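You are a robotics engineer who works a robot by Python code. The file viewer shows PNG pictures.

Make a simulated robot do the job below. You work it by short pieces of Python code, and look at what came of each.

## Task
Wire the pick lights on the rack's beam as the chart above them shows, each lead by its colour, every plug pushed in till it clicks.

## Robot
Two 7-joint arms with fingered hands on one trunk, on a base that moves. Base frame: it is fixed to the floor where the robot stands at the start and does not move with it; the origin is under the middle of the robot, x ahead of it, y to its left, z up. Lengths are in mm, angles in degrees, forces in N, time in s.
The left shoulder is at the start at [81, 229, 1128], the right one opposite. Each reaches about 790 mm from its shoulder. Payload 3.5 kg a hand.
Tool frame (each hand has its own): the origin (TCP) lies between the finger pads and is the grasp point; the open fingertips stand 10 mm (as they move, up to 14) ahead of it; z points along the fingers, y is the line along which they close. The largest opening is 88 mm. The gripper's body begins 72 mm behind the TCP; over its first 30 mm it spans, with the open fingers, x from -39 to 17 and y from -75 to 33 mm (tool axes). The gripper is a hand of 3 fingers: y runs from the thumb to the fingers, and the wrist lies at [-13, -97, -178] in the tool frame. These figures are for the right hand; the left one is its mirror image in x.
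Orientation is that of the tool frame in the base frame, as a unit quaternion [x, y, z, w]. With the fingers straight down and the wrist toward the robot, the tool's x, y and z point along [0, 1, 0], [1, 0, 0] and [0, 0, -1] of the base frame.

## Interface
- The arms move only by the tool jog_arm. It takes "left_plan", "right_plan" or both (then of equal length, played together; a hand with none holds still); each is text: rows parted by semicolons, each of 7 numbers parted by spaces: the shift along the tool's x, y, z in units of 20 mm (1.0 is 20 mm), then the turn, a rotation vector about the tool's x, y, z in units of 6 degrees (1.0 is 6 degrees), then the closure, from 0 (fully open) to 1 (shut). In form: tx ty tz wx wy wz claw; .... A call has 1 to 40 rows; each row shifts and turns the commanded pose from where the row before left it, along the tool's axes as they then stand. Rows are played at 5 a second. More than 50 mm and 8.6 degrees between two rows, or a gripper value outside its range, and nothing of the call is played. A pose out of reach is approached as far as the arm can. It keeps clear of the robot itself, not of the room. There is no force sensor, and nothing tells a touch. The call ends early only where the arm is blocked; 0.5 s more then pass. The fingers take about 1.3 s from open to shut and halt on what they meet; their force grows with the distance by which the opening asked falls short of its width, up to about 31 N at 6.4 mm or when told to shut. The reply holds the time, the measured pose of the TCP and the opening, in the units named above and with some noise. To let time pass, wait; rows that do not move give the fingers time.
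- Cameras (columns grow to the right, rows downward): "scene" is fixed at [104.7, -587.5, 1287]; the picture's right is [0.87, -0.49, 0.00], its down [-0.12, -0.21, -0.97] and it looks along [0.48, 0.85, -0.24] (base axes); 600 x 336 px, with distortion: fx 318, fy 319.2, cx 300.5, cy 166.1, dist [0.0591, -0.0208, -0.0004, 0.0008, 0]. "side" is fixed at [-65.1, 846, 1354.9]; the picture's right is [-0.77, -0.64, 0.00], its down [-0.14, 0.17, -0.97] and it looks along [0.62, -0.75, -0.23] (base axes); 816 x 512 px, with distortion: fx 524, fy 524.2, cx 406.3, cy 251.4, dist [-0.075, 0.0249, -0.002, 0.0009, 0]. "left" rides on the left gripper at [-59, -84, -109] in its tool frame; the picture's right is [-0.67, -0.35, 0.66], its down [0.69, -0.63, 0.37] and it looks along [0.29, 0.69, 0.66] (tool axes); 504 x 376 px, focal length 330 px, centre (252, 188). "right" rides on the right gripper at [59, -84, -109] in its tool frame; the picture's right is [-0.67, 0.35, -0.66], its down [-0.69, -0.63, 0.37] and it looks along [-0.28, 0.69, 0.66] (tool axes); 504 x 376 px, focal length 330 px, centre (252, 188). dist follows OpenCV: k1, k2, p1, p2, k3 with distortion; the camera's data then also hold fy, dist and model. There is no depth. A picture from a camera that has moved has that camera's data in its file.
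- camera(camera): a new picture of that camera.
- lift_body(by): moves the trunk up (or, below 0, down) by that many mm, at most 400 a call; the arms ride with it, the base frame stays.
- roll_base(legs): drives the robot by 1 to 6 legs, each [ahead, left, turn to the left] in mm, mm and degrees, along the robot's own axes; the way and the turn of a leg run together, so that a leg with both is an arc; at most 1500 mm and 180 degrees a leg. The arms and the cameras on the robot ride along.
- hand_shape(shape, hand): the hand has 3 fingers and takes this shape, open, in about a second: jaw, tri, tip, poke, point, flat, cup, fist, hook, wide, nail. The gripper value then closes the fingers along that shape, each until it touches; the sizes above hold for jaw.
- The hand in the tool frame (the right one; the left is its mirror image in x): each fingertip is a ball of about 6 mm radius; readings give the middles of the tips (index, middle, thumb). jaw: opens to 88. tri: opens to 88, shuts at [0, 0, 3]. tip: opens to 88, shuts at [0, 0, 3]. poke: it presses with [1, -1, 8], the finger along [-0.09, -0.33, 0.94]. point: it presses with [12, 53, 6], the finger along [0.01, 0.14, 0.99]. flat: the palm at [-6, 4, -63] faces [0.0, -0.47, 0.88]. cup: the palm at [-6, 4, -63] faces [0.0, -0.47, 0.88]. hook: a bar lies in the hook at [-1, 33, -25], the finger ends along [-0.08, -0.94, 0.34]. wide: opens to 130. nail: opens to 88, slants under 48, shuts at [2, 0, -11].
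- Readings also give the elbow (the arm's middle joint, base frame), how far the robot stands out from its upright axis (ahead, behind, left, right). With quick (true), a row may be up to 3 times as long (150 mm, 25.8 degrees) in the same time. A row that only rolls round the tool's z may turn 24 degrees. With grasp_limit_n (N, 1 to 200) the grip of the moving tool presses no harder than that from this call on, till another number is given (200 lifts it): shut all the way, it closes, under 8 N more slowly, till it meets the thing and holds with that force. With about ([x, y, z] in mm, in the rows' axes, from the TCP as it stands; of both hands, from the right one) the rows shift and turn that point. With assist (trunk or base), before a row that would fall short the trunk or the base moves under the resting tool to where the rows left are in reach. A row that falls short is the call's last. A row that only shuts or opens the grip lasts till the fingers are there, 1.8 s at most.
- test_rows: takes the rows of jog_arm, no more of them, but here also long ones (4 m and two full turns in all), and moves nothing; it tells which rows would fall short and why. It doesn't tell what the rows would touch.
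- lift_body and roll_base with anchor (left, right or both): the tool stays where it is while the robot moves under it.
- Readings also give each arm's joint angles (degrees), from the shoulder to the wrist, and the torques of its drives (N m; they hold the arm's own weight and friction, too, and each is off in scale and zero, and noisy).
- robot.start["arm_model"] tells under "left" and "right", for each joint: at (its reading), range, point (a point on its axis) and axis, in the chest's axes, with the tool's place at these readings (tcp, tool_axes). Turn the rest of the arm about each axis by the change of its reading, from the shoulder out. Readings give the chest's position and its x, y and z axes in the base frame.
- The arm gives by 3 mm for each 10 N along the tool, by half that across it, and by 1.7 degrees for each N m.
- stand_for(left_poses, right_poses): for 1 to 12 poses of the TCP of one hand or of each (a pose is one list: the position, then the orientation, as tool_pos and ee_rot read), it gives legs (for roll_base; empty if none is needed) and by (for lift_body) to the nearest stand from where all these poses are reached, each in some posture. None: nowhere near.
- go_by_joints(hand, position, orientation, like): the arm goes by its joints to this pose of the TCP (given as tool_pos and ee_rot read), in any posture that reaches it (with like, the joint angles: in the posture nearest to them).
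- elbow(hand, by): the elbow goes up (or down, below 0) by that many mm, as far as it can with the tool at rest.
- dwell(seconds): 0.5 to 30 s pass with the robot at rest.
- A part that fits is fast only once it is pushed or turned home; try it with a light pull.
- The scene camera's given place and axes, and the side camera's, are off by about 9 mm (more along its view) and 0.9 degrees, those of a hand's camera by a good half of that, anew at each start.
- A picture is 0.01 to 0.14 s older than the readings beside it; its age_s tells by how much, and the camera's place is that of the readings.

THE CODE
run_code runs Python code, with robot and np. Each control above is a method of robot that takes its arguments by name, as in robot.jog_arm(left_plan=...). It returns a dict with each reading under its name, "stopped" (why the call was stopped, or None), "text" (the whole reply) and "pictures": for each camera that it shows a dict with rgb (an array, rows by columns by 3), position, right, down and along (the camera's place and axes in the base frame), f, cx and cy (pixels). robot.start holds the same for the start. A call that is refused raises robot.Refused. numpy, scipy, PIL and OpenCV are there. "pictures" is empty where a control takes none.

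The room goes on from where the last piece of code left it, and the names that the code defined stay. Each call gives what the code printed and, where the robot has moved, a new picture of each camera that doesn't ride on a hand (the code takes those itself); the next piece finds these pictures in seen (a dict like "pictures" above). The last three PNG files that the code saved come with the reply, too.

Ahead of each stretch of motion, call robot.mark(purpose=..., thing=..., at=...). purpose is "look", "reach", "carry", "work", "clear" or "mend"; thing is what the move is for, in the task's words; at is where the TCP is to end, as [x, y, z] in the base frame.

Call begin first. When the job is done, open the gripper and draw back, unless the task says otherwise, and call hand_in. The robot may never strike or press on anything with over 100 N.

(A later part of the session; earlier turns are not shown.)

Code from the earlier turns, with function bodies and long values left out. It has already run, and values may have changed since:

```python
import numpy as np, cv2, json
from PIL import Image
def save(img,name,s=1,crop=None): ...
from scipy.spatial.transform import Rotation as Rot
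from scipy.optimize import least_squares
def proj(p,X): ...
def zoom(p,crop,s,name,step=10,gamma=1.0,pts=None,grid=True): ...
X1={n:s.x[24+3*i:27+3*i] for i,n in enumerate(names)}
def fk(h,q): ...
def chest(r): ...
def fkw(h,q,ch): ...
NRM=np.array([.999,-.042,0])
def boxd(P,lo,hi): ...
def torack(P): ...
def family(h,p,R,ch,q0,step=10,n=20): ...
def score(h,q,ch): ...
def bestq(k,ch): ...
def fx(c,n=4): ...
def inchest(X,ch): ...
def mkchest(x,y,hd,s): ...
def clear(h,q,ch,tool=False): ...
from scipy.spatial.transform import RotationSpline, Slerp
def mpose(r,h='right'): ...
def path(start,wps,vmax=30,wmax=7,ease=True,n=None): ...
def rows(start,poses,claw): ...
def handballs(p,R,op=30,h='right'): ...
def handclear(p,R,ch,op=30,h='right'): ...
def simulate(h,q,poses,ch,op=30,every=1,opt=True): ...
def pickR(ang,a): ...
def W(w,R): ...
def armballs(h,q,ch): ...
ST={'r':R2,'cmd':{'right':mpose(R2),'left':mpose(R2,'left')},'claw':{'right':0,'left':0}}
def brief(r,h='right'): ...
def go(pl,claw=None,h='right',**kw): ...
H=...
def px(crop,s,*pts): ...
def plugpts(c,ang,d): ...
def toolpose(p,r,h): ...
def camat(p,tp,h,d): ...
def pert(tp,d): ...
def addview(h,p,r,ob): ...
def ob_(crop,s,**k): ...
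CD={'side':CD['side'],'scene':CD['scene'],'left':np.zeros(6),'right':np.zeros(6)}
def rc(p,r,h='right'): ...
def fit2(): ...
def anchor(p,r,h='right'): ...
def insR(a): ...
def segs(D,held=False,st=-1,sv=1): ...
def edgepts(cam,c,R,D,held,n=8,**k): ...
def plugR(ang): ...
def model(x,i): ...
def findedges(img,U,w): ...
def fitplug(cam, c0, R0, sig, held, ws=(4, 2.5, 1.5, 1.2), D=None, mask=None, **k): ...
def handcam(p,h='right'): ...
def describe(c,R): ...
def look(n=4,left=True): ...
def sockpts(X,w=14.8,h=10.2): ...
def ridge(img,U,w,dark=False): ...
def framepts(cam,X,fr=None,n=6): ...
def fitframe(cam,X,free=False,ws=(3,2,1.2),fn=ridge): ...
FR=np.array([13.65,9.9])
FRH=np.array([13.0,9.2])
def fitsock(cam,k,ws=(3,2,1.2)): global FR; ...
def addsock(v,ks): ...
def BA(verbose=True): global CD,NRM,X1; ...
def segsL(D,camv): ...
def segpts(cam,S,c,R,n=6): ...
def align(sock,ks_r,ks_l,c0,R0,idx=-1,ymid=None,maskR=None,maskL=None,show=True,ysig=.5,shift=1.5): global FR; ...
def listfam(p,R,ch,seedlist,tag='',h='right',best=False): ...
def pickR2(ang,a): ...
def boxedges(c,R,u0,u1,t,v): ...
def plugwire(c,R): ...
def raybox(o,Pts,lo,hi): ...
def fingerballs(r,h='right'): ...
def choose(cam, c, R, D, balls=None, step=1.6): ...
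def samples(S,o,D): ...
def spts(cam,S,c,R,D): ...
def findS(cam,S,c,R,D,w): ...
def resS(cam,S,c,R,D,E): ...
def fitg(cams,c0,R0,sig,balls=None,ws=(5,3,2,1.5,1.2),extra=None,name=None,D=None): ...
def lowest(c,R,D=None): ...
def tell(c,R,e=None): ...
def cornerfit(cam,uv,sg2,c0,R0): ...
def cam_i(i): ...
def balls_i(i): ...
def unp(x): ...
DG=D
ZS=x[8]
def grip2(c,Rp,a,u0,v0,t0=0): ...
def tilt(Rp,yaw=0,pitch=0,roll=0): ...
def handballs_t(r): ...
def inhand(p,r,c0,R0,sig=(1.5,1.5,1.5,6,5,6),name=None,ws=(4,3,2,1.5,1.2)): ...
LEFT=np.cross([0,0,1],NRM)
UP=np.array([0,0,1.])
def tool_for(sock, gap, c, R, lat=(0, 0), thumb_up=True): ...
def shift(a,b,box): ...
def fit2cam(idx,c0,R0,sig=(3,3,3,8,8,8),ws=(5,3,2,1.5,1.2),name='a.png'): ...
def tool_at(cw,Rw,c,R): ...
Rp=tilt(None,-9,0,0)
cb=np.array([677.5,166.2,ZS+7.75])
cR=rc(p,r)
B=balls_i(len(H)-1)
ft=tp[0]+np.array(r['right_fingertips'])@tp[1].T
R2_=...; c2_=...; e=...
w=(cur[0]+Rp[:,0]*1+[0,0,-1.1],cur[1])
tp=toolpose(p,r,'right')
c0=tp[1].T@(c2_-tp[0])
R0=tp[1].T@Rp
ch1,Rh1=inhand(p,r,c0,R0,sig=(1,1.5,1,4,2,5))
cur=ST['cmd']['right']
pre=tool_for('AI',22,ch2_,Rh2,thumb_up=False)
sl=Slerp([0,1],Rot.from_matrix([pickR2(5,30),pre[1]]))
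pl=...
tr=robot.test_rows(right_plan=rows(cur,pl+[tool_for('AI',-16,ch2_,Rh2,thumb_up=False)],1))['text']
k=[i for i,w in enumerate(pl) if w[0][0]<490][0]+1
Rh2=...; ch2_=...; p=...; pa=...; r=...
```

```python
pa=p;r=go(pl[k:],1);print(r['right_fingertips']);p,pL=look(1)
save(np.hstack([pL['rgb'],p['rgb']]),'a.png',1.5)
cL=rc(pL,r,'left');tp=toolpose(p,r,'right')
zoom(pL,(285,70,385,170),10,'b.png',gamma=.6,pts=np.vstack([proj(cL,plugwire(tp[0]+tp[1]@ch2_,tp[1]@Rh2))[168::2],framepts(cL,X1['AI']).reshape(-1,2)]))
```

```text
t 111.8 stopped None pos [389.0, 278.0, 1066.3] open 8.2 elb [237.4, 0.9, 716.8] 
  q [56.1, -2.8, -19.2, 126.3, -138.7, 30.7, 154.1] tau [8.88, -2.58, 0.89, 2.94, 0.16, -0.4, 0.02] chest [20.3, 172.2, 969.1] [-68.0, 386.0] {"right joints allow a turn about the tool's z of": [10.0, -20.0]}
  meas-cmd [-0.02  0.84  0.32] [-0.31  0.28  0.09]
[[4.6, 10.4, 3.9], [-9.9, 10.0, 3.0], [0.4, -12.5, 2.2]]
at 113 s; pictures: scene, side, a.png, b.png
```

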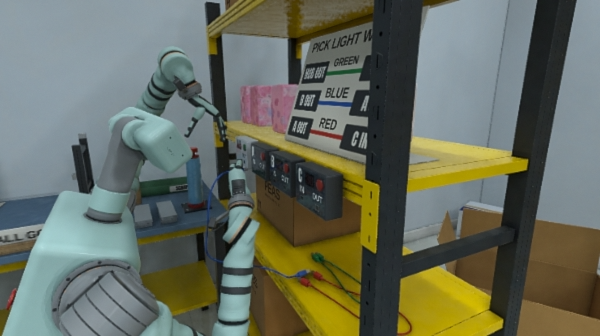

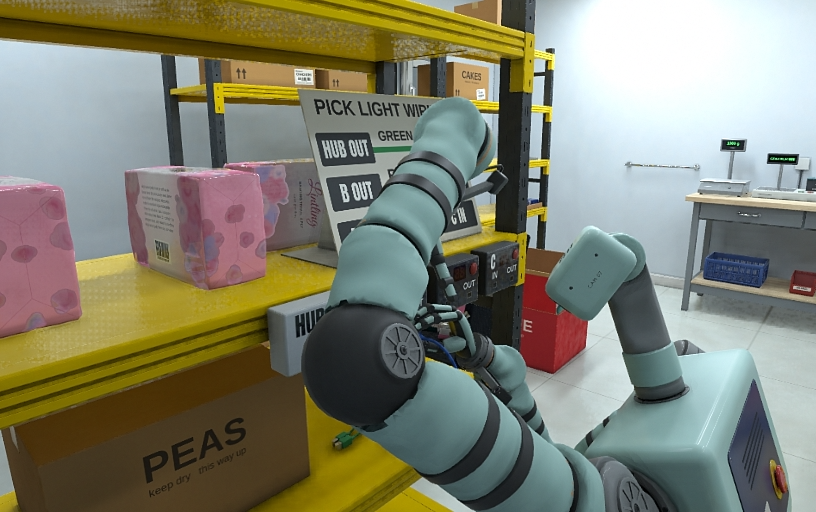

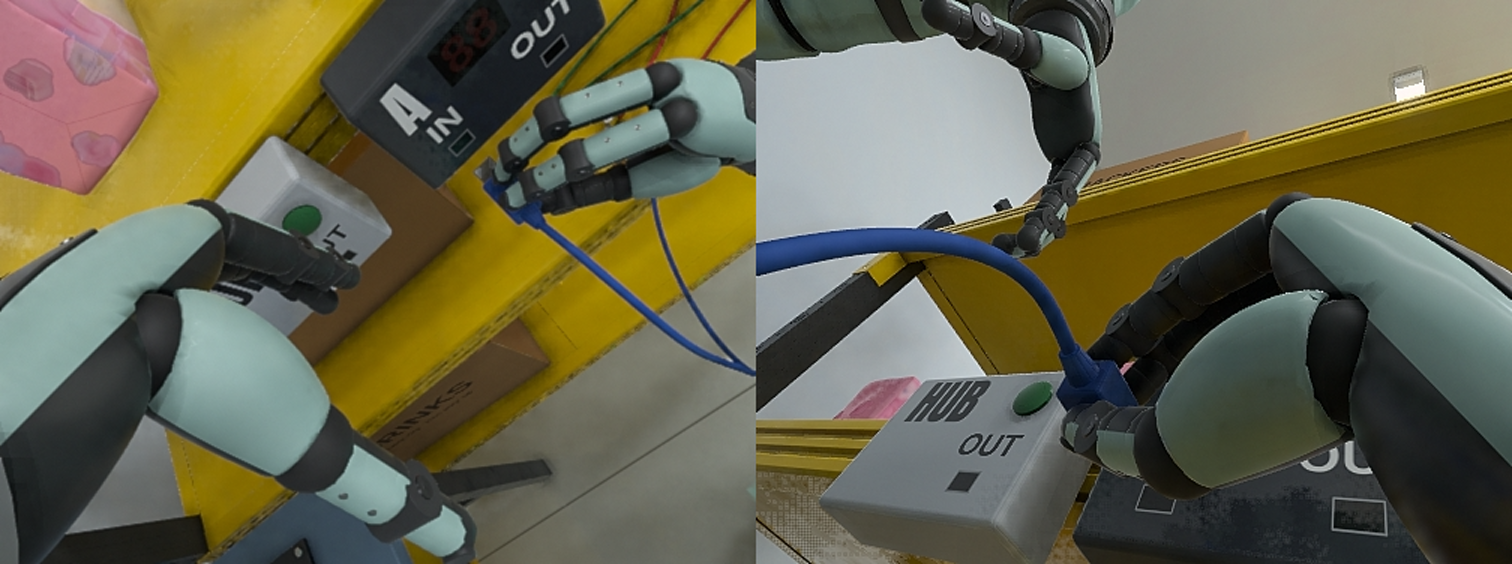

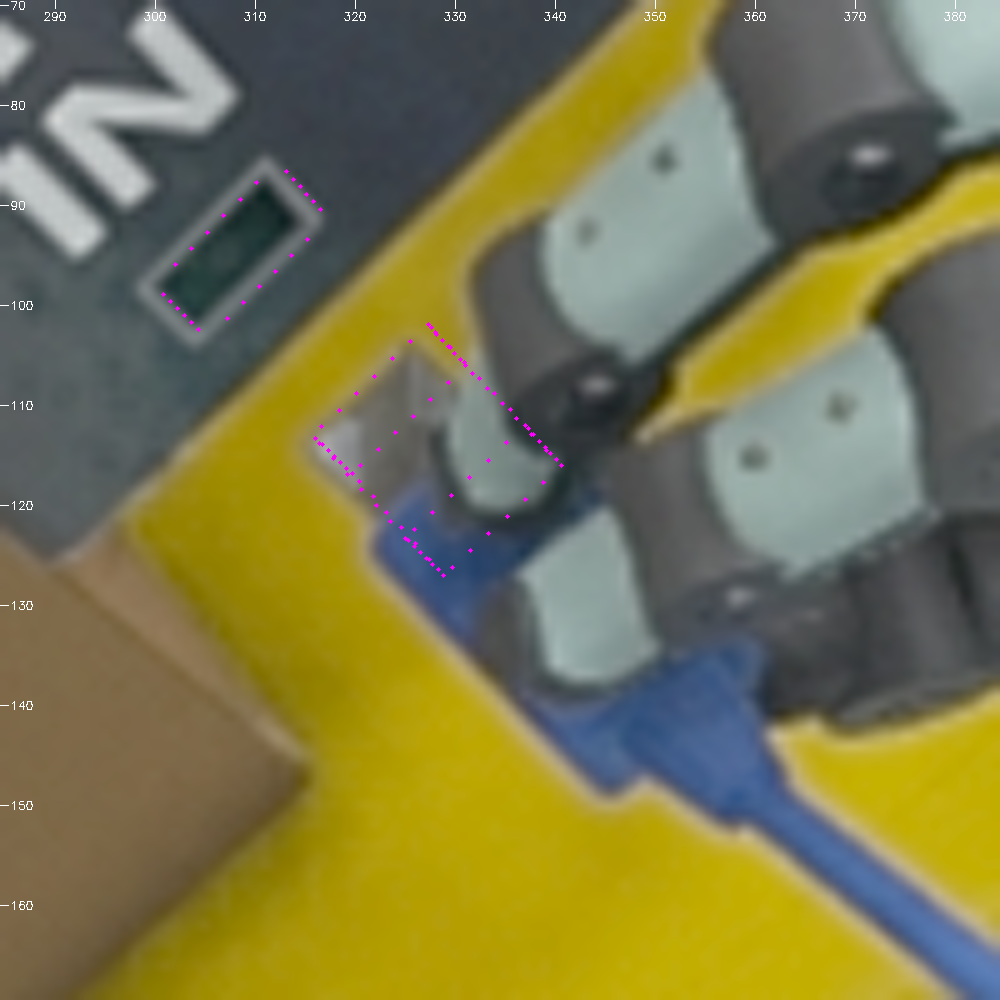

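```python
def occl(cam,Pw,balls):
    d=Pw-cam['position'];ln=np.linalg.norm(d,axis=1);d=d/ln[:,None];ok=np.ones(len(Pw),bool)
    for B in balls:
        v=B[:3]-cam['position'];t=d@v;ok&=~((v@v-t**2<B[3]**2)&(t<ln+1)&(t>0))
    return ok
def frame3d(k,n=6):
    C=sockpts(X1[k],*(FRH if k=='HO' else FR));t=np.linspace(.17,.83,n)[None,:,None];return (C[:,None]*(1-t)+np.roll(C,-1,0)[:,None]*t)
def align2(sock,ks_r,ks_l,c0,R0,idx=-1,sig=(1,1,1,3,3,3),ws=(3,2,1.5,1.2),name='a.png',inserted=False):
    p,r,pL=H[idx];tpR=toolpose(p,r,'right');useL=pL is not None and len(ks_l)>0
    if useL:tpL=toolpose(pL,r,'left')
    B0=fingerballs(r)
    def unpack(x):
        t=pert(tpR,x[:6]);cams=[camat(p,t,'right',CD['right'])]+([camat(pL,pert(tpL,x[6:12]),'left',CD['left'])] if useL else [])
        c=c0+x[12:15];R=R0@Rot.from_rotvec(np.radians(x[15:18])).as_matrix()
        return t,cams,c,R,t[0]+t[1]@c,t[1]@R
    x=np.zeros(18);pri=np.r_[.8,.8,.8,.12,.12,.12,.8,.8,.8,.12,.12,.12,sig]
    for w in ws:
        t,cams,c,R,cw,Rw=unpack(x);B=B0.copy();B[:,:3]=B[:,:3]@t[1].T+t[0]
        PB=np.array([(*(cw+Rw[:,0]*u),rr) for u,rr in [(-30,5),(-18,7),(-8,11),(0,11),(8,11),(15,8),(21,8)]])
        FI=[]
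        for i,(cam,ks) in enumerate(zip(cams,[ks_r,ks_l])):
            for k in ks:
                F3=frame3d(k);U=proj(cam,F3.reshape(-1,3)).reshape(4,-1,2);E=(findedges if k=='HO' else ridge)(cam['rgb'],U,w)
                ok=occl(cam,F3.reshape(-1,3),np.vstack([B+[0,0,0,1],PB])).reshape(4,-1)&(U[...,0]>3)&(U[...,0]<500)&(U[...,1]>3)&(U[...,1]<372)
                FI.append((i,F3,E,ok/(.5 if k=='HO' else .3)))
        Ss=[choose(cam,cw,Rw,DG,B) for cam in cams]
        if inserted: Ss=[S[S[:,0]==0] for S in Ss]
        Es=[findS(cam,S,cw,Rw,DG,w) for cam,S in zip(cams,Ss)]
        def res(x):
            t,cams,c,R,cw,Rw=unpack(x)
            return np.concatenate([(((proj(cams[i],F3.reshape(-1,3)).reshape(4,-1,2)-E[0])*E[1]).sum(-1)*E[2]*wt).ravel() for i,F3,E,wt in FI]+[resS(cam,S,cw,Rw,DG,E)/.6 for cam,S,E in zip(cams,Ss,Es)]+[x/pri,[(c[1]+1)/.8]])
        s=least_squares(res,x,loss='soft_l1',f_scale=.8,max_nfev=8);x=s.x
    t,cams,c,R,cw,Rw=unpack(x);n=R[:,0]
    print('  in hand c',c,'lean %.1f yaw %.1f roll %.1f'%(np.degrees(np.arctan2(n[2],abs(n[0]))),np.degrees(np.arcsin(n[1])),np.degrees(np.arcsin(R[1,2]))))
    d=cw+Rw[:,0]*(DG[0]/2+DG[6])-X1[sock]
    print('  tip to socket: gap %.2f left %.2f up %.2f | nose left %.2f up %.2f deg, roll %.2f'%(-d@NRM,d@LEFT,d[2],np.degrees(Rw[:,0]@LEFT),np.degrees(Rw[2,0]),np.degrees(Rw[2,2])),'dx',x[:3],x[6:9],'rms',np.std(s.fun).round(2))
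    if name:
        out=[]
        for i,(cam,half,sc) in enumerate(zip(cams,[80,40],[5,10])):
            u=proj(cam,(cw+X1[sock])/2)[0].round().astype(int);u=np.clip(u,[half,half],[504-half,376-half])
            pts=np.vstack([proj(cam,F3.reshape(-1,3))[wt.ravel()>0] for j,F3,E,wt in FI if j==i]+[spts(cam,Ss[i],cw,Rw,DG)[:,0]])
            out.append(zoom(cam,(u[0]-half,u[1]-half,u[0]+half,u[1]+half),sc,None,step=20,gamma=.6,pts=pts))
        Image.fromarray(np.hstack(out)).save(name)
    return t,c,R
t,c6,R6=align2('AI',['AI','AO','HO'],['AI','AO'],ch2_,Rh2)
```

```text
in hand c [-2.73 -1.33  4.58] lean 21.2 yaw -0.8 roll 2.7
  tip to socket: gap 21.99 left 0.02 up 0.37 | nose left 0.75 up 2.41 deg, roll 0.62 dx [-0.34 -0.37 -0.14] [-0.05 -0.79 -0.78] rms 0.31
at 113 s; pictures: a.png
```

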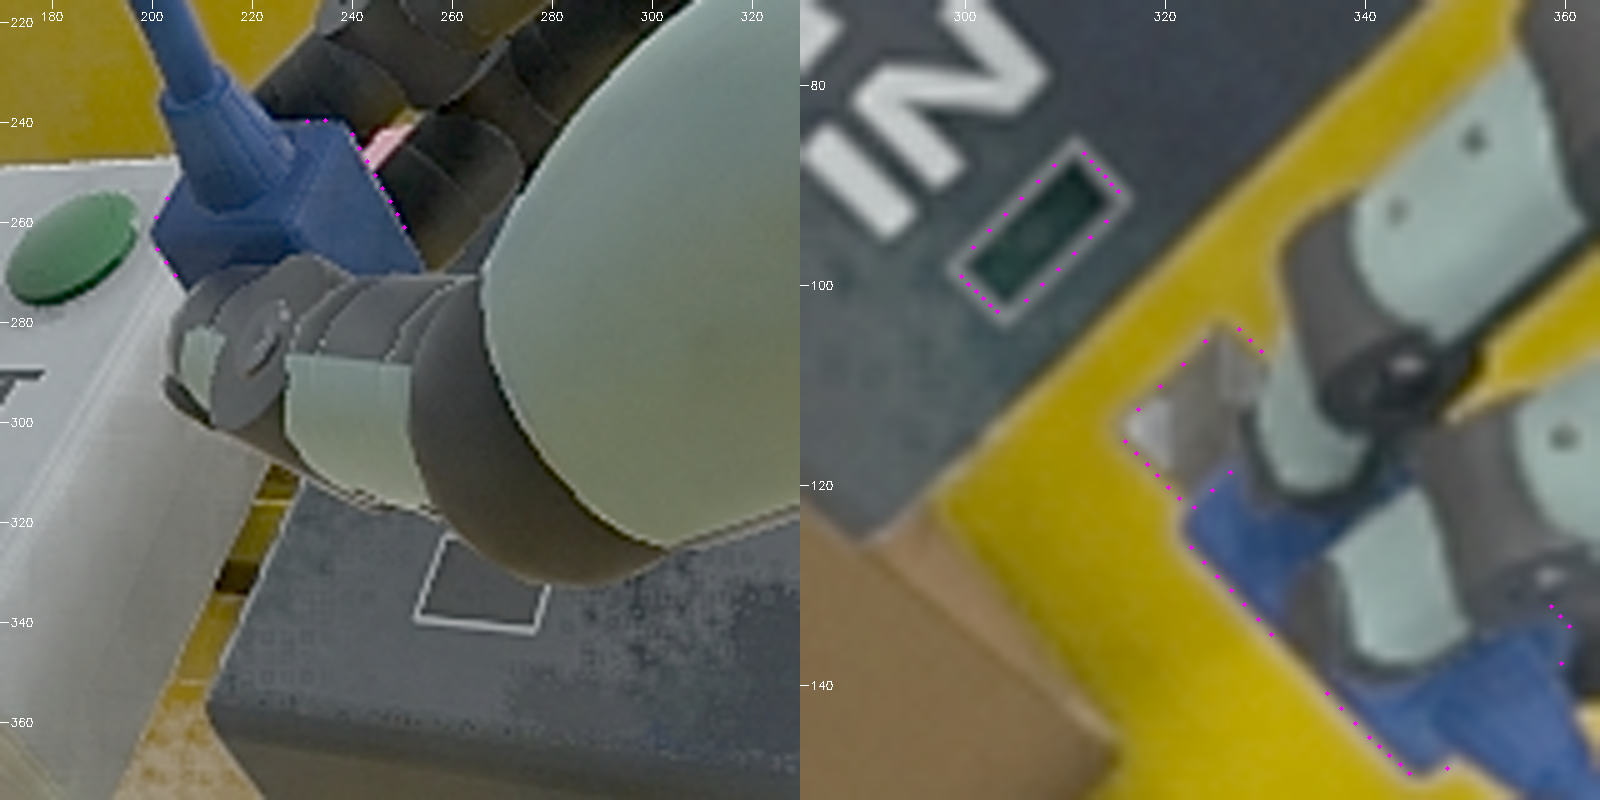

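```python
def mixR(Ra,Rb,f): 
    S=np.diag([1,1,np.sign(np.linalg.det(Ra))]);return Slerp([0,1],Rot.from_matrix([Ra@S,Rb@S]))(f).as_matrix()@S
R6=mixR(R6,Rh2,.4)
ST['cmd']['right']=t
pl=path(t,[tool_for('AI',3,c6,R6,thumb_up=False)],vmax=8)
r=go(pl,1);p,pL=look(1)
t,c6,R6=align2('AI',['AI','AO','HO'],['AI','AO'],c6,R6)
```

```text
t 114.4 stopped None pos [406.4, 277.1, 1068.1] open 8.2 elb [251.3, -6.4, 723.4] 
  q [58.1, -0.8, -18.4, 123.4, -137.0, 27.9, 156.0] tau [9.58, -2.25, 1.16, 2.86, 0.04, -0.29, 0.02] chest [20.5, 172.1, 968.8] [-68.0, 386.0] {"right joints allow a turn about the tool's z of": [10.0, -20.0]}
  meas-cmd [-1.56  0.36  1.62] [-0.18 -0.21 -0.19]
  in hand c [-2.82 -1.15  4.84] lean 21.8 yaw -0.2 roll 2.7
  tip to socket: gap 3.54 left 0.59 up 0.90 | nose left 0.80 up 2.05 deg, roll 0.29 dx [-0.07 -0.12 -0.73] [-0.18 -0.67 -0.69] rms 0.37
at 115 s; pictures: scene, side, a.png
```

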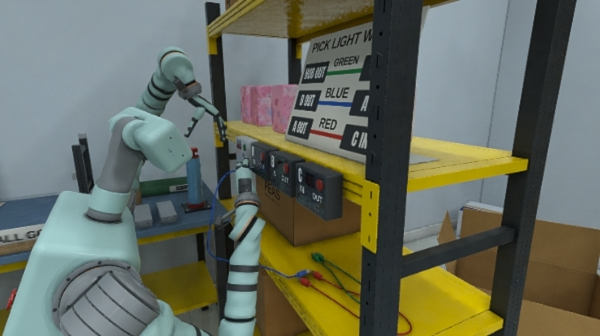

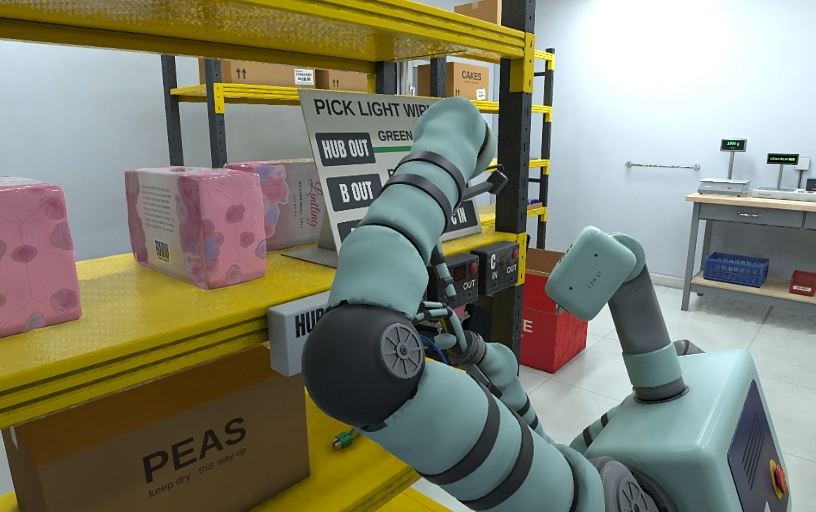

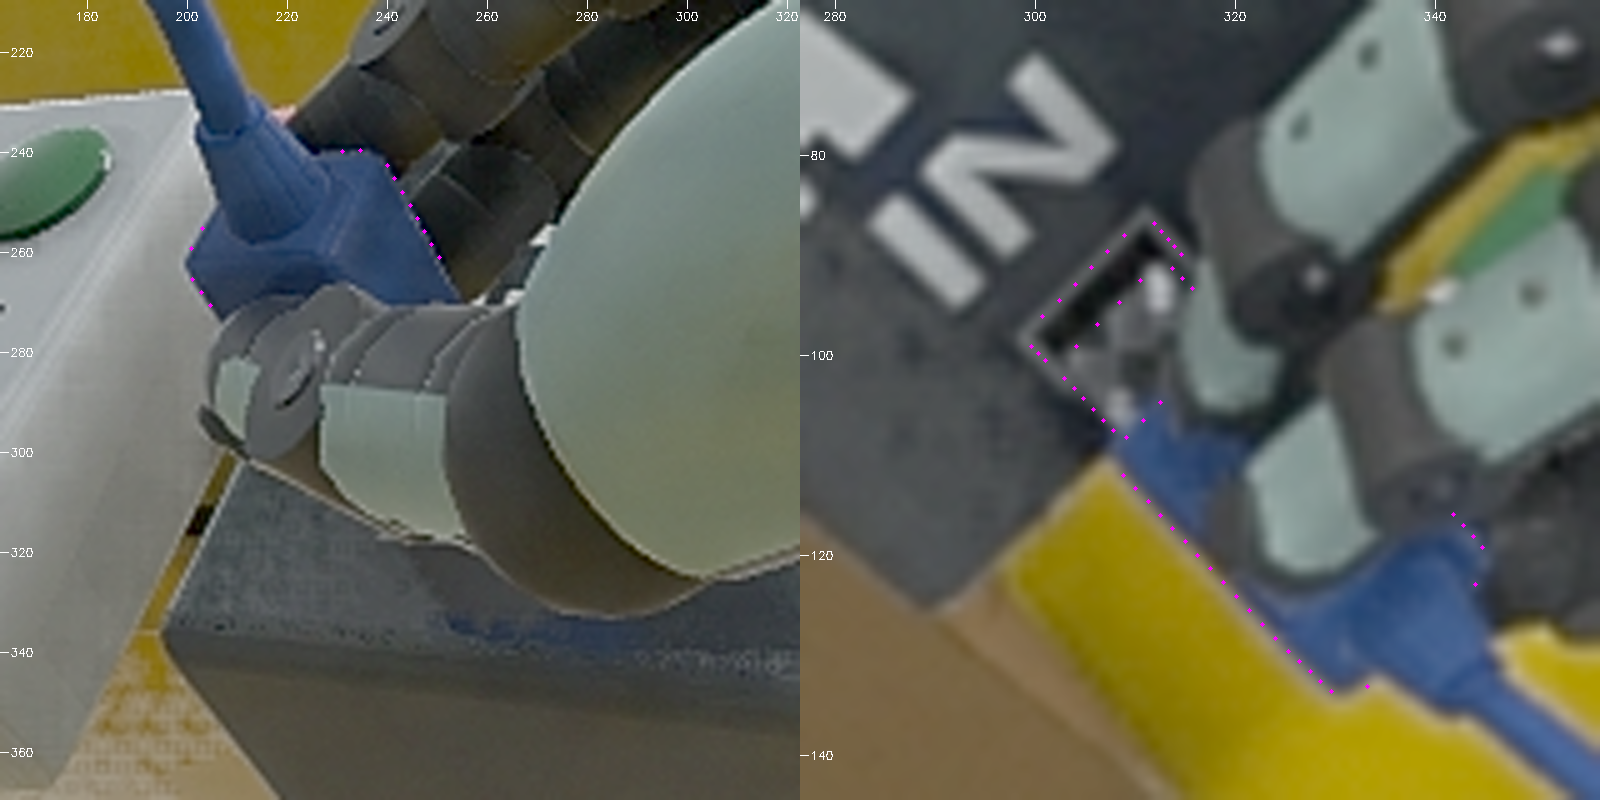

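```python
robot.mark(purpose='work',thing='push the blue plug into A IN',at=list(map(float,tool_for('AI',-12,c6,R6,thumb_up=False)[0])))
ST['cmd']['right']=t;R6=mixR(R6,Rh2,.2)
pl=[tool_for('AI',g,c6,R6,thumb_up=False) for g in (2,-.5,-3,-5)]
tau0=np.array(r['right_joint torques'])
r=go(pl,1);p,pL=look(1)
t,c7,R7=align2('AI',['AO','HO'],['AI','AO'],c6,R6,inserted=True)
def force(r,tau0):
    a,B,pts,axs=fkw('right',r['right_joint angles'],chest(r));J=np.cross(axs,a-pts)/1000;w=1/np.array([.4,.3,.25,.3,.1,.08,.04])
    F=np.linalg.lstsq(J*w[:,None],(np.array(r['right_joint torques'])-tau0)*w,rcond=None)[0];return np.array([F@NRM,F@LEFT,F[2]])
print('force',force(r,tau0))
```

```text
t 116.1 stopped None pos [414.7, 276.3, 1066.4] open 8.3 elb [250.1, -7.7, 723.4] 
  q [58.2, -0.7, -18.3, 122.4, -138.4, 26.7, 158.7] tau [9.21, -1.32, 2.08, 1.87, -0.32, -0.44, -0.09] chest [19.0, 173.2, 970.0] [-68.0, 386.0] {"right joints allow a turn about the tool's z of": [10.0, -150.0]}
  meas-cmd [-1.05  0.05  0.03] [ 0.37  0.04 -0.17]
  in hand c [-2.15 -0.98  4.87] lean 21.5 yaw 0.0 roll 2.7
  tip to socket: gap -2.61 left 0.12 up 0.54 | nose left -0.18 up 0.95 deg, roll -0.50 dx [-0.83 -0.54 -0.2 ] [-0.55 -0.46 -0.21] rms 0.52
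force [ 3.17 -0.18 -0.13]
at 116 s; pictures: scene, side, a.png
```

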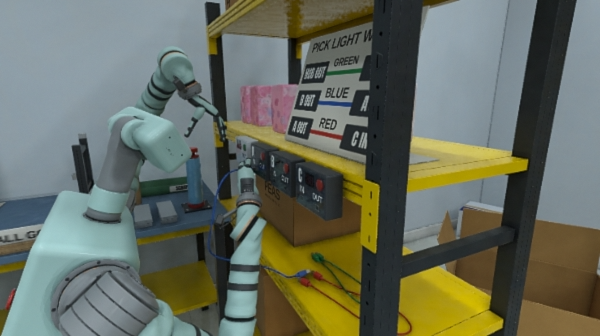

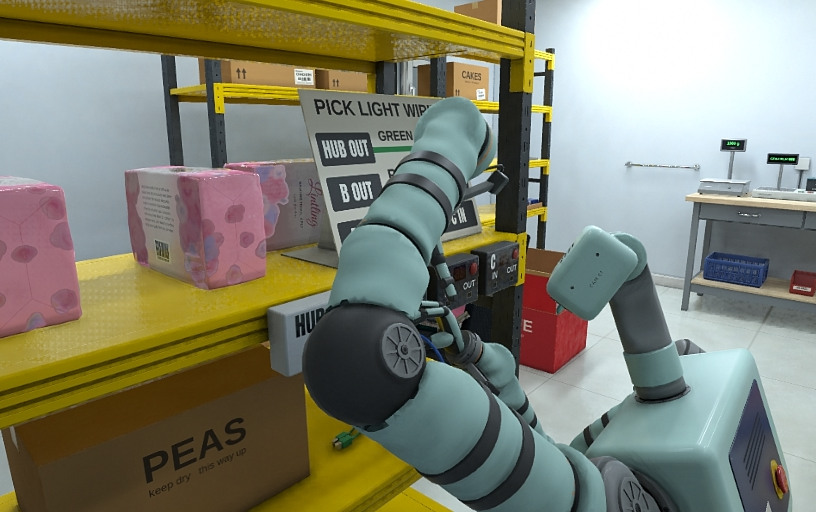

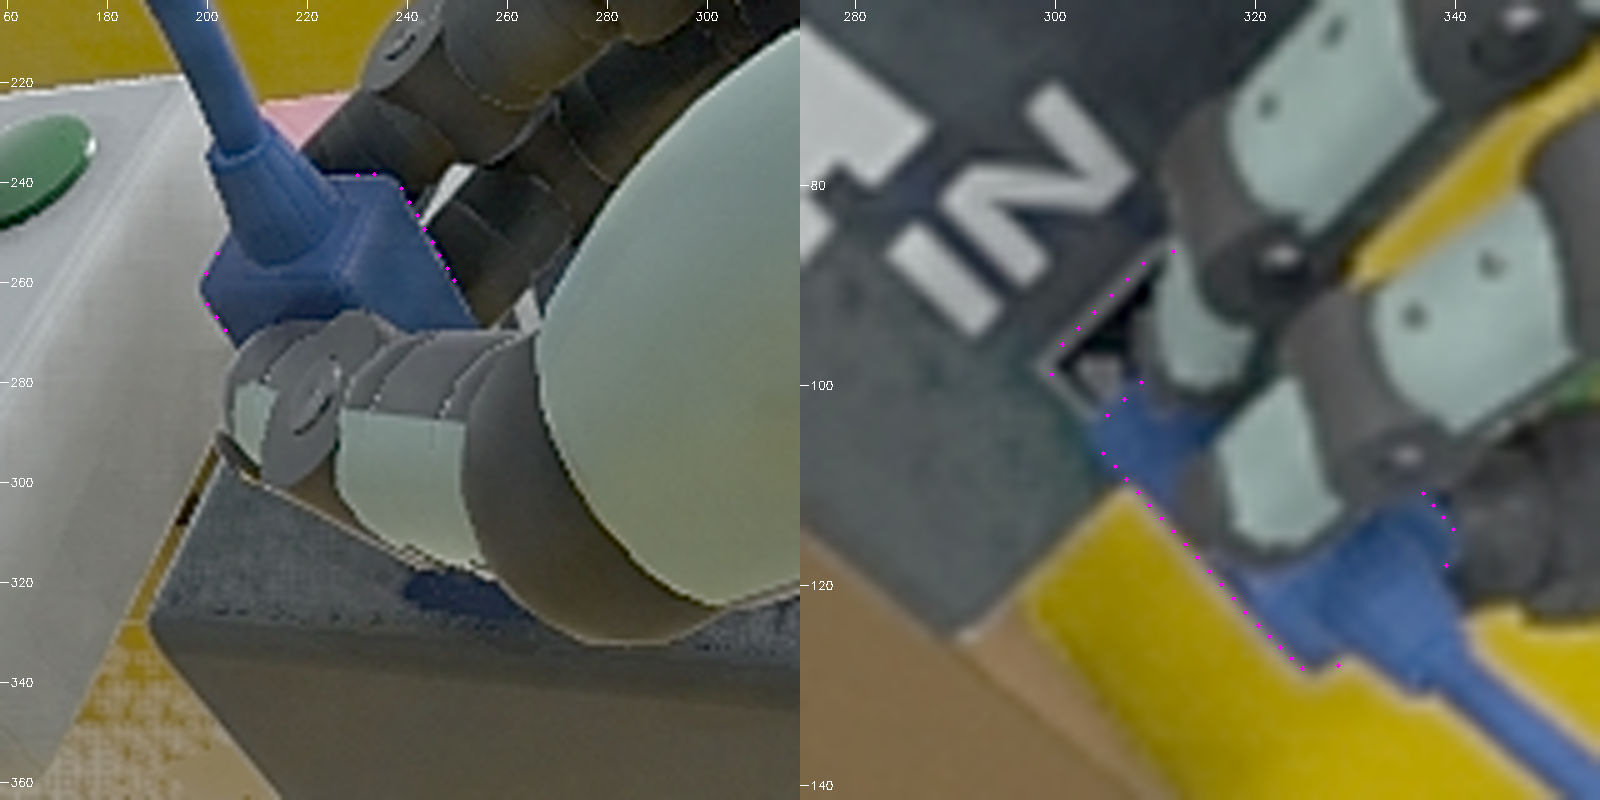

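```python
def push(ds,lat=(0,0),**kw):
    cur=ST['cmd']['right'];return go([(cur[0]+NRM*d+(LEFT*lat[0]+UP*lat[1])*(i+1)/len(ds),cur[1]) for i,d in enumerate(ds)],1,**kw)
r=push([2,4,6]);p,pL=look(1)
t,c7,R7=align2('AI',['AO','HO'],['AO','AI'],c7,R7,inserted=True,sig=(2,1,1,3,3,3));print('force',force(r,tau0))
```

```text
t 117.2 stopped None pos [419.4, 274.6, 1066.9] open 8.7 elb [252.3, -10.8, 726.8] 
  q [58.8, 0.2, -18.0, 121.4, -136.4, 25.8, 158.1] tau [8.23, -0.08, 3.21, 0.21, -0.58, -0.71, -0.21] chest [18.0, 173.9, 970.0] [-68.0, 386.0] {"right joints allow a turn about the tool's z of": [10.0, -150.0]}
  meas-cmd [-2.35 -1.4   0.53] [ 0.35 -0.04  0.07]
  in hand c [-1.03 -0.55  4.91] lean 23.0 yaw 0.6 roll 2.9
  tip to socket: gap -6.06 left -0.07 up 1.09 | nose left 1.59 up 1.72 deg, roll -0.17 dx [ 0.05 -0.26  0.07] [-0.69 -0.27 -0.88] rms 0.45
force [ 6.99 -0.92 -0.68]
at 117 s; pictures: scene, side, a.png
```

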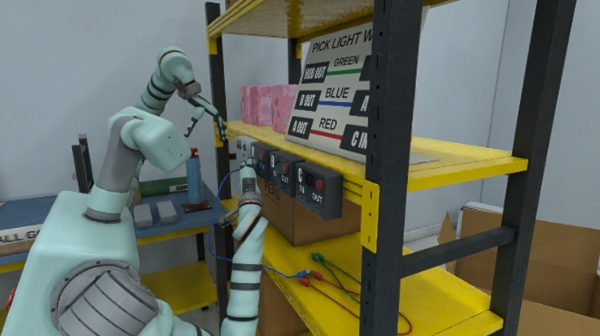

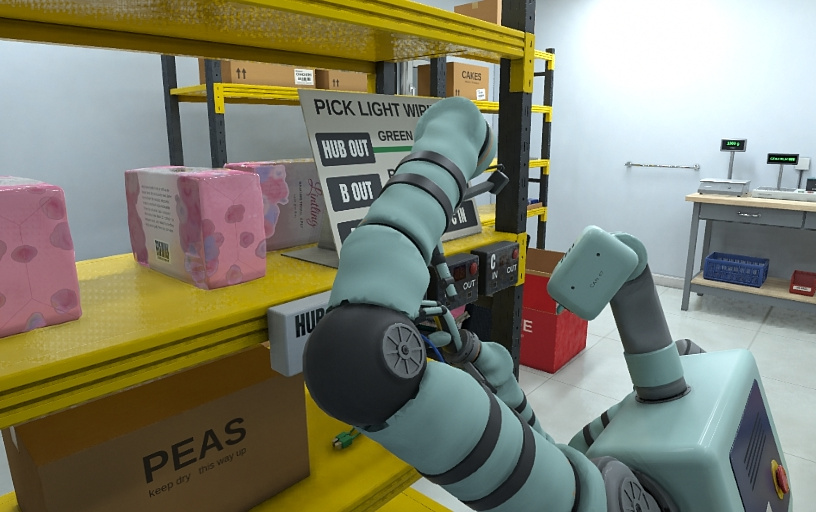

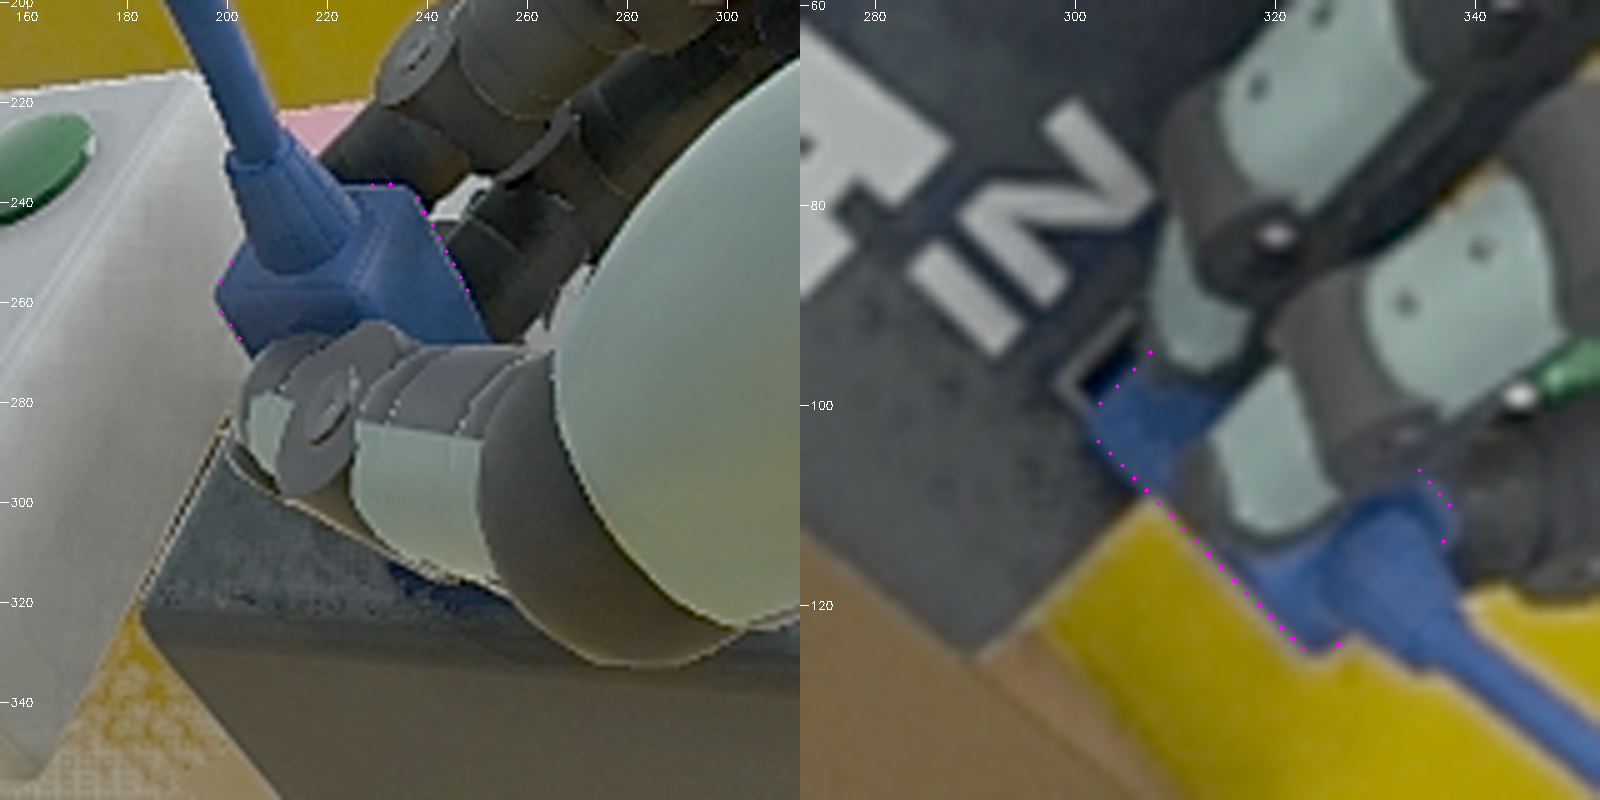

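```python
r=push([0,3,6,9],grasp_limit_n=24);p,pL=look(1)
t,c7,R7=align2('AI',['AO','HO'],['AO'],c7,R7,inserted=True,sig=(2,1,1,3,3,3));print('force',force(r,tau0),r['right_fingertips'])
```

```text
t 118.2 stopped None pos [425.3, 274.3, 1067.6] open 8.7 elb [258.5, -16.3, 727.7] 
  q [59.8, 1.7, -17.7, 120.0, -133.5, 24.4, 157.4] tau [8.72, 1.1, 6.53, -2.58, -1.52, -1.43, -0.56] chest [15.9, 172.5, 970.4] [-68.0, 386.0] {"right joints allow a turn about the tool's z of": [10.0, -160.0]}
  meas-cmd [-5.44 -1.33  1.23] [ 0.24 -0.19  0.24]
  in hand c [-0.77 -0.75  4.94] lean 25.4 yaw 0.1 roll 4.5
  tip to socket: gap -11.08 left 0.76 up 1.97 | nose left 4.18 up 1.42 deg, roll 1.53 dx [-1.26 -0.35 -0.66] [ 0.01  0.07 -0.17] rms 0.6
force [18.06  1.58  3.48] [[6.8, 9.4, 2.5], [-10.0, 9.1, 1.7], [3.2, -11.1, 1.5]]
at 119 s; pictures: scene, side, a.png
```

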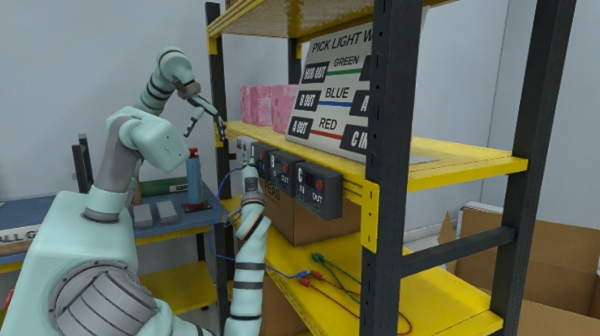

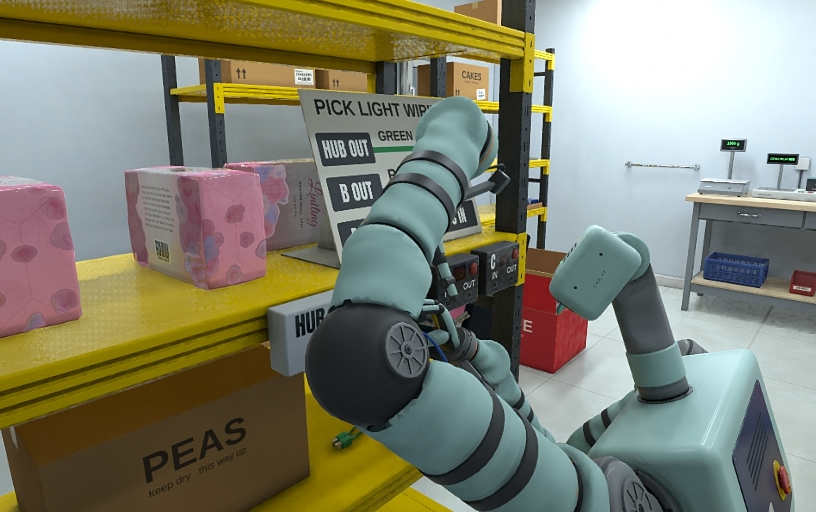

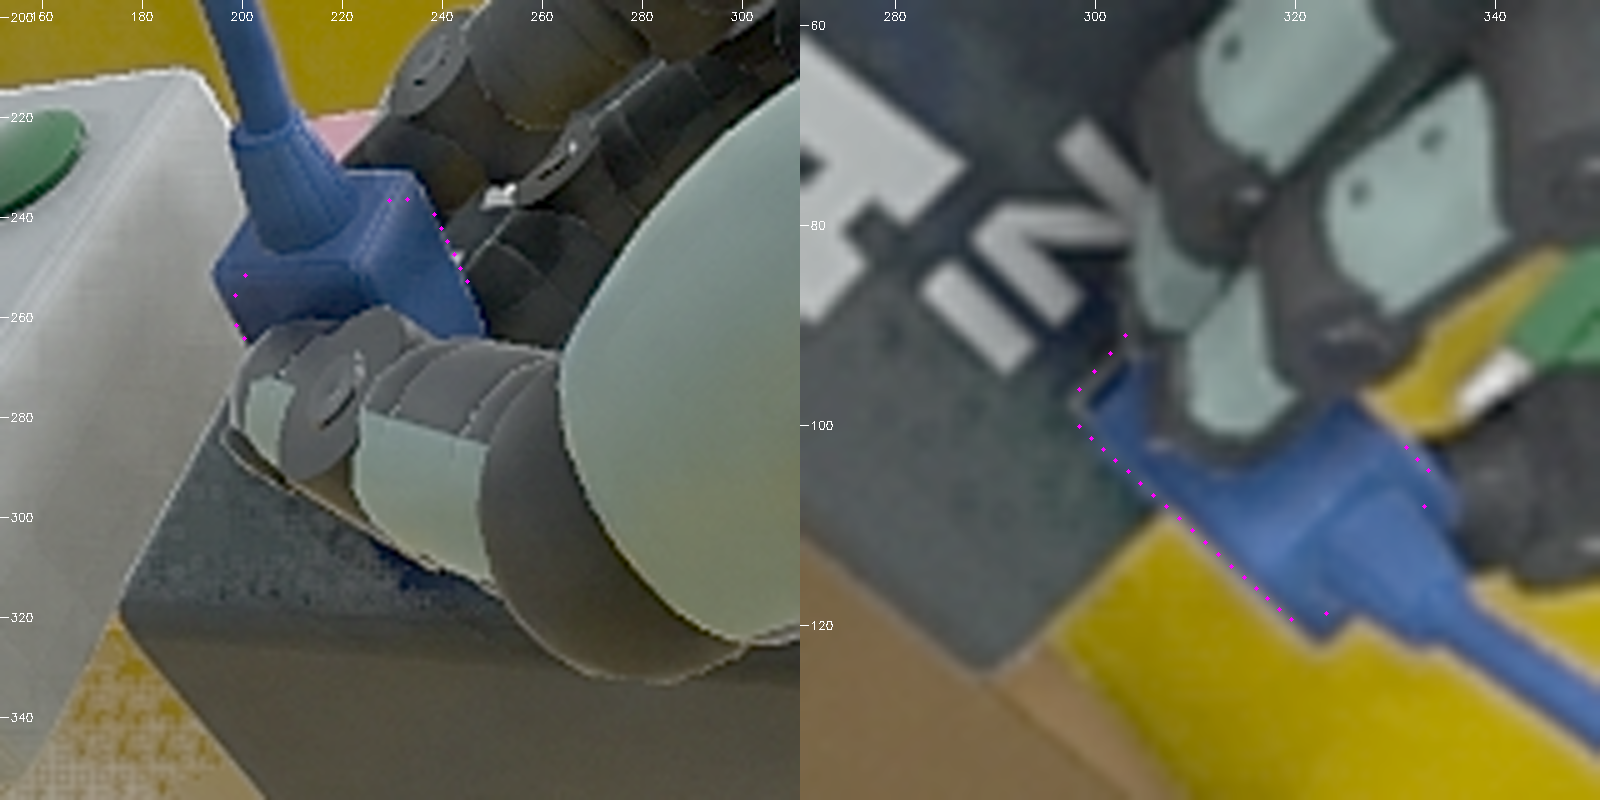

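```python
import inspect, time
p,pL=look(4)
r=ST['r']
print(r['text'])
cam=rc(p,r);camL=rc(pL,r,'left')
u=proj(cam,X1['AI'])[0].round().astype(int);uL=proj(camL,X1['AI'])[0].round().astype(int);print(u,uL)
zoom(p,(u[0]-90,u[1]-80,u[0]+90,u[1]+80),5,'a.png',step=20,gamma=.6)
zoom(pL,(uL[0]-50,uL[1]-40,uL[0]+50,uL[1]+50),9,'b.png',step=10,gamma=.6)
```

```text
time: 118.2
left_tool_pos: [322.5, 351.0, 1158.2]
left_ee_rot: [0.704, 0.703, -0.071, -0.068]
left_opening: 87.6
left_shape: jaw
left_fingertips: [[-4.7, 50.1, 2.8], [8.7, 49.3, 2.2], [0.0, -50.4, 1.1]]
left_joint angles: [169.0, 78.8, -83.2, 102.9, -113.1, 140.7, -170.1]
left_joint torques: [5.8, -3.48, 2.88, -4.15, -0.17, -0.27, 0.0]
left_elbow: [188.3, 592.7, 1194.7]
right_tool_pos: [425.3, 274.3, 1067.6]
right_ee_rot: [0.141, 0.673, 0.711, 0.149]
right_opening: 8.7
right_shape: jaw
right_fingertips: [[6.8, 9.4, 2.5], [-10.0, 9.1, 1.7], [3.2, -11.1, 1.5]]
right_joint angles: [59.8, 1.7, -17.7, 120.0, -133.5, 24.4, 157.4]
right_joint torques: [8.72, 1.1, 6.53, -2.58, -1.52, -1.43, -0.56]
right_elbow: [258.5, -16.3, 727.7]
right joints allow a turn about the tool's z of: [10.0, -160.0]
trunk travel left (down, up): [-68.0, 386.0]
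robot x, y, heading: [-72.2, 174.0, -0.1]
stands out: [513.0, 248.0, 486.0, 307.0]
chest position: [15.9, 172.5, 970.4]
chest axes: [[0.925, -0.0017, -0.38], [0.0016, 1.0, -0.0007], [0.38, 0.0, 0.925]]
[236 287] [306  95]
at 119 s; pictures: a.png, b.png
```

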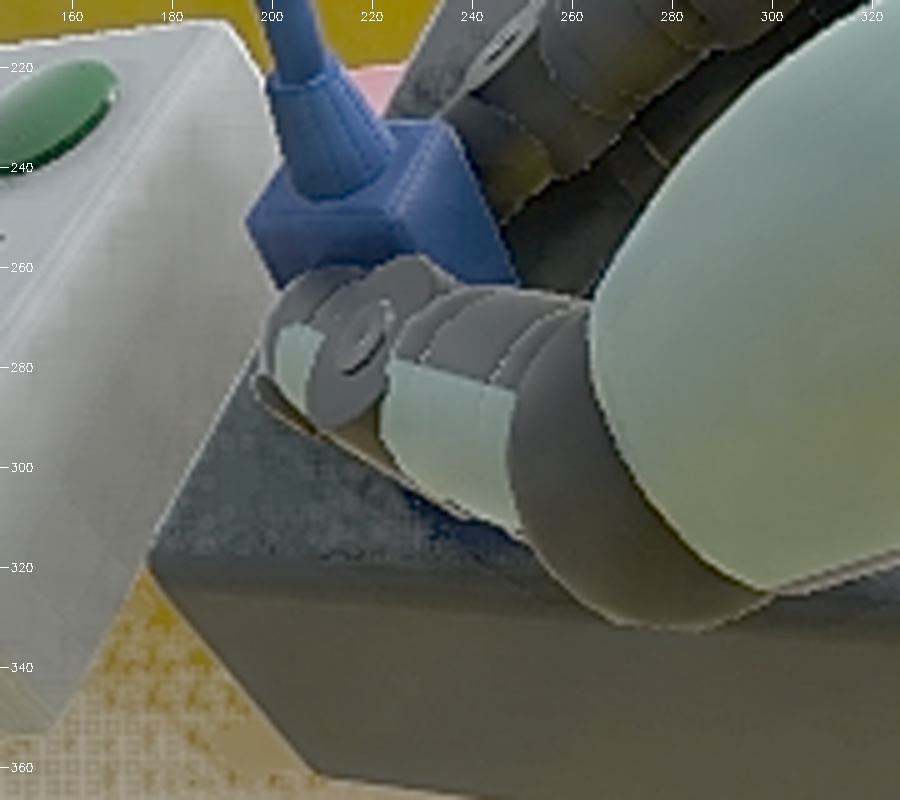

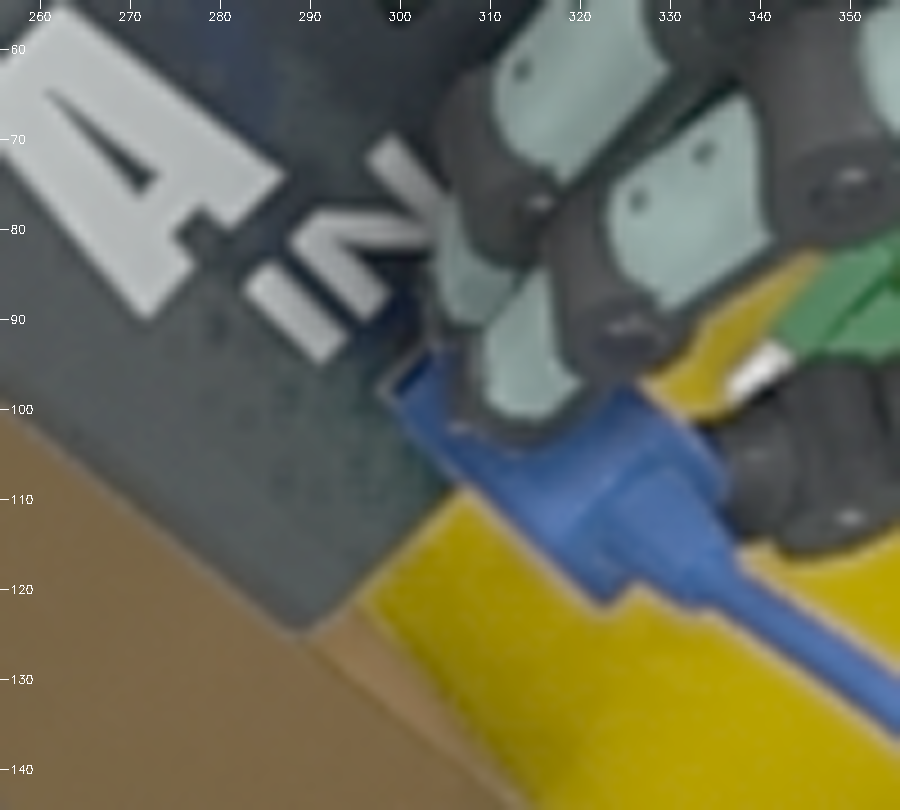

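```python
print(FR,FRH,c6,c7)
t,c8,R8=align2('AI',['AO'],['AI','HO'],c7+np.array([3,0,-1.]),R7,sig=(2,2,2,4,4,4),ws=(5,4,3,2,1.5,1.2),inserted=True)
print(force(ST['r'],tau0))
```

```text
[13.65  9.9 ] [13.   9.2] [-2.82 -1.15  4.84] [-0.77 -0.75  4.94]
  in hand c [ 2.46 -0.75  3.18] lean 26.0 yaw -2.1 roll 2.8
  tip to socket: gap -8.17 left 0.70 up 1.50 | nose left 4.76 up -0.61 deg, roll 0.09 dx [-0.63 -0.32  0.18] [-0.11  0.02  0.21] rms 0.53
[18.06  1.58  3.48]
at 119 s; pictures: a.png
```

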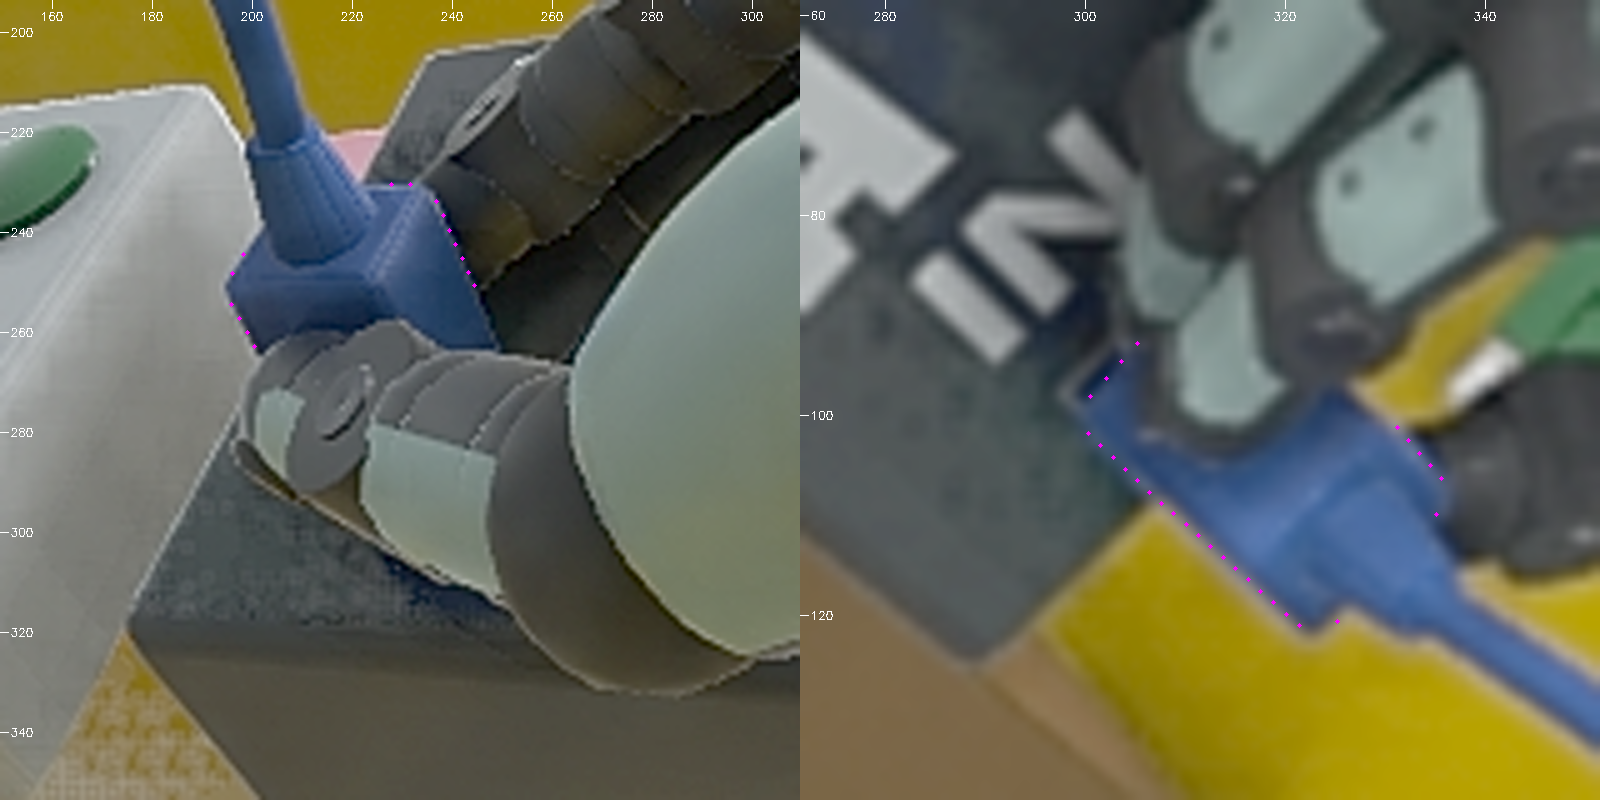

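```python
cur=ST['cmd']['right']
robot.mark(purpose='work',thing='blue plug in A IN',at=(cur[0]-NRM*11).round().tolist())
r=push([-4,-8,-11])
print(force(r,tau0),r['right_fingertips'])
p,pL=look(2)
t,c8,R8=align2('AI',['AO'],['AI','HO'],c8-np.array([2.5,0,-1.]),mixR(R8,R7,.5),sig=(2,2,2,4,4,4),ws=(5,4,3,2,1.5,1.2),inserted=True)
print(t[0],ST['cmd']['right'][0])
```

```text
t 120.4 stopped None pos [421.0, 274.4, 1067.3] open 8.1 elb [255.7, -7.5, 723.2] 
  q [58.8, -0.4, -17.7, 121.4, -136.6, 26.4, 157.3] tau [10.06, -2.49, 0.23, 2.98, 0.21, -0.01, 0.16] chest [19.4, 173.2, 970.0] [-68.0, 386.0] {"right joints allow a turn about the tool's z of": [10.0, -150.0]}
  meas-cmd [ 1.25 -1.69  0.93] [ 0.28 -0.02 -0.26]
[-1.86  1.23 -0.4 ] [[1.3, 9.2, 2.6], [-10.3, 9.5, 3.2], [2.5, -11.0, 2.0]]
  in hand c [-0.62  0.46  5.17] lean 25.3 yaw 0.3 roll 1.5
  tip to socket: gap -9.40 left 0.54 up 2.98 | nose left 3.43 up 1.51 deg, roll -1.39 dx [ 1.42 -0.32  0.  ] [-0.94 -0.79 -0.15] rms 0.67
[ 422.05  274.02 1067.05] [ 419.75  276.09 1066.37]
at 120 s; pictures: scene, side, a.png
```

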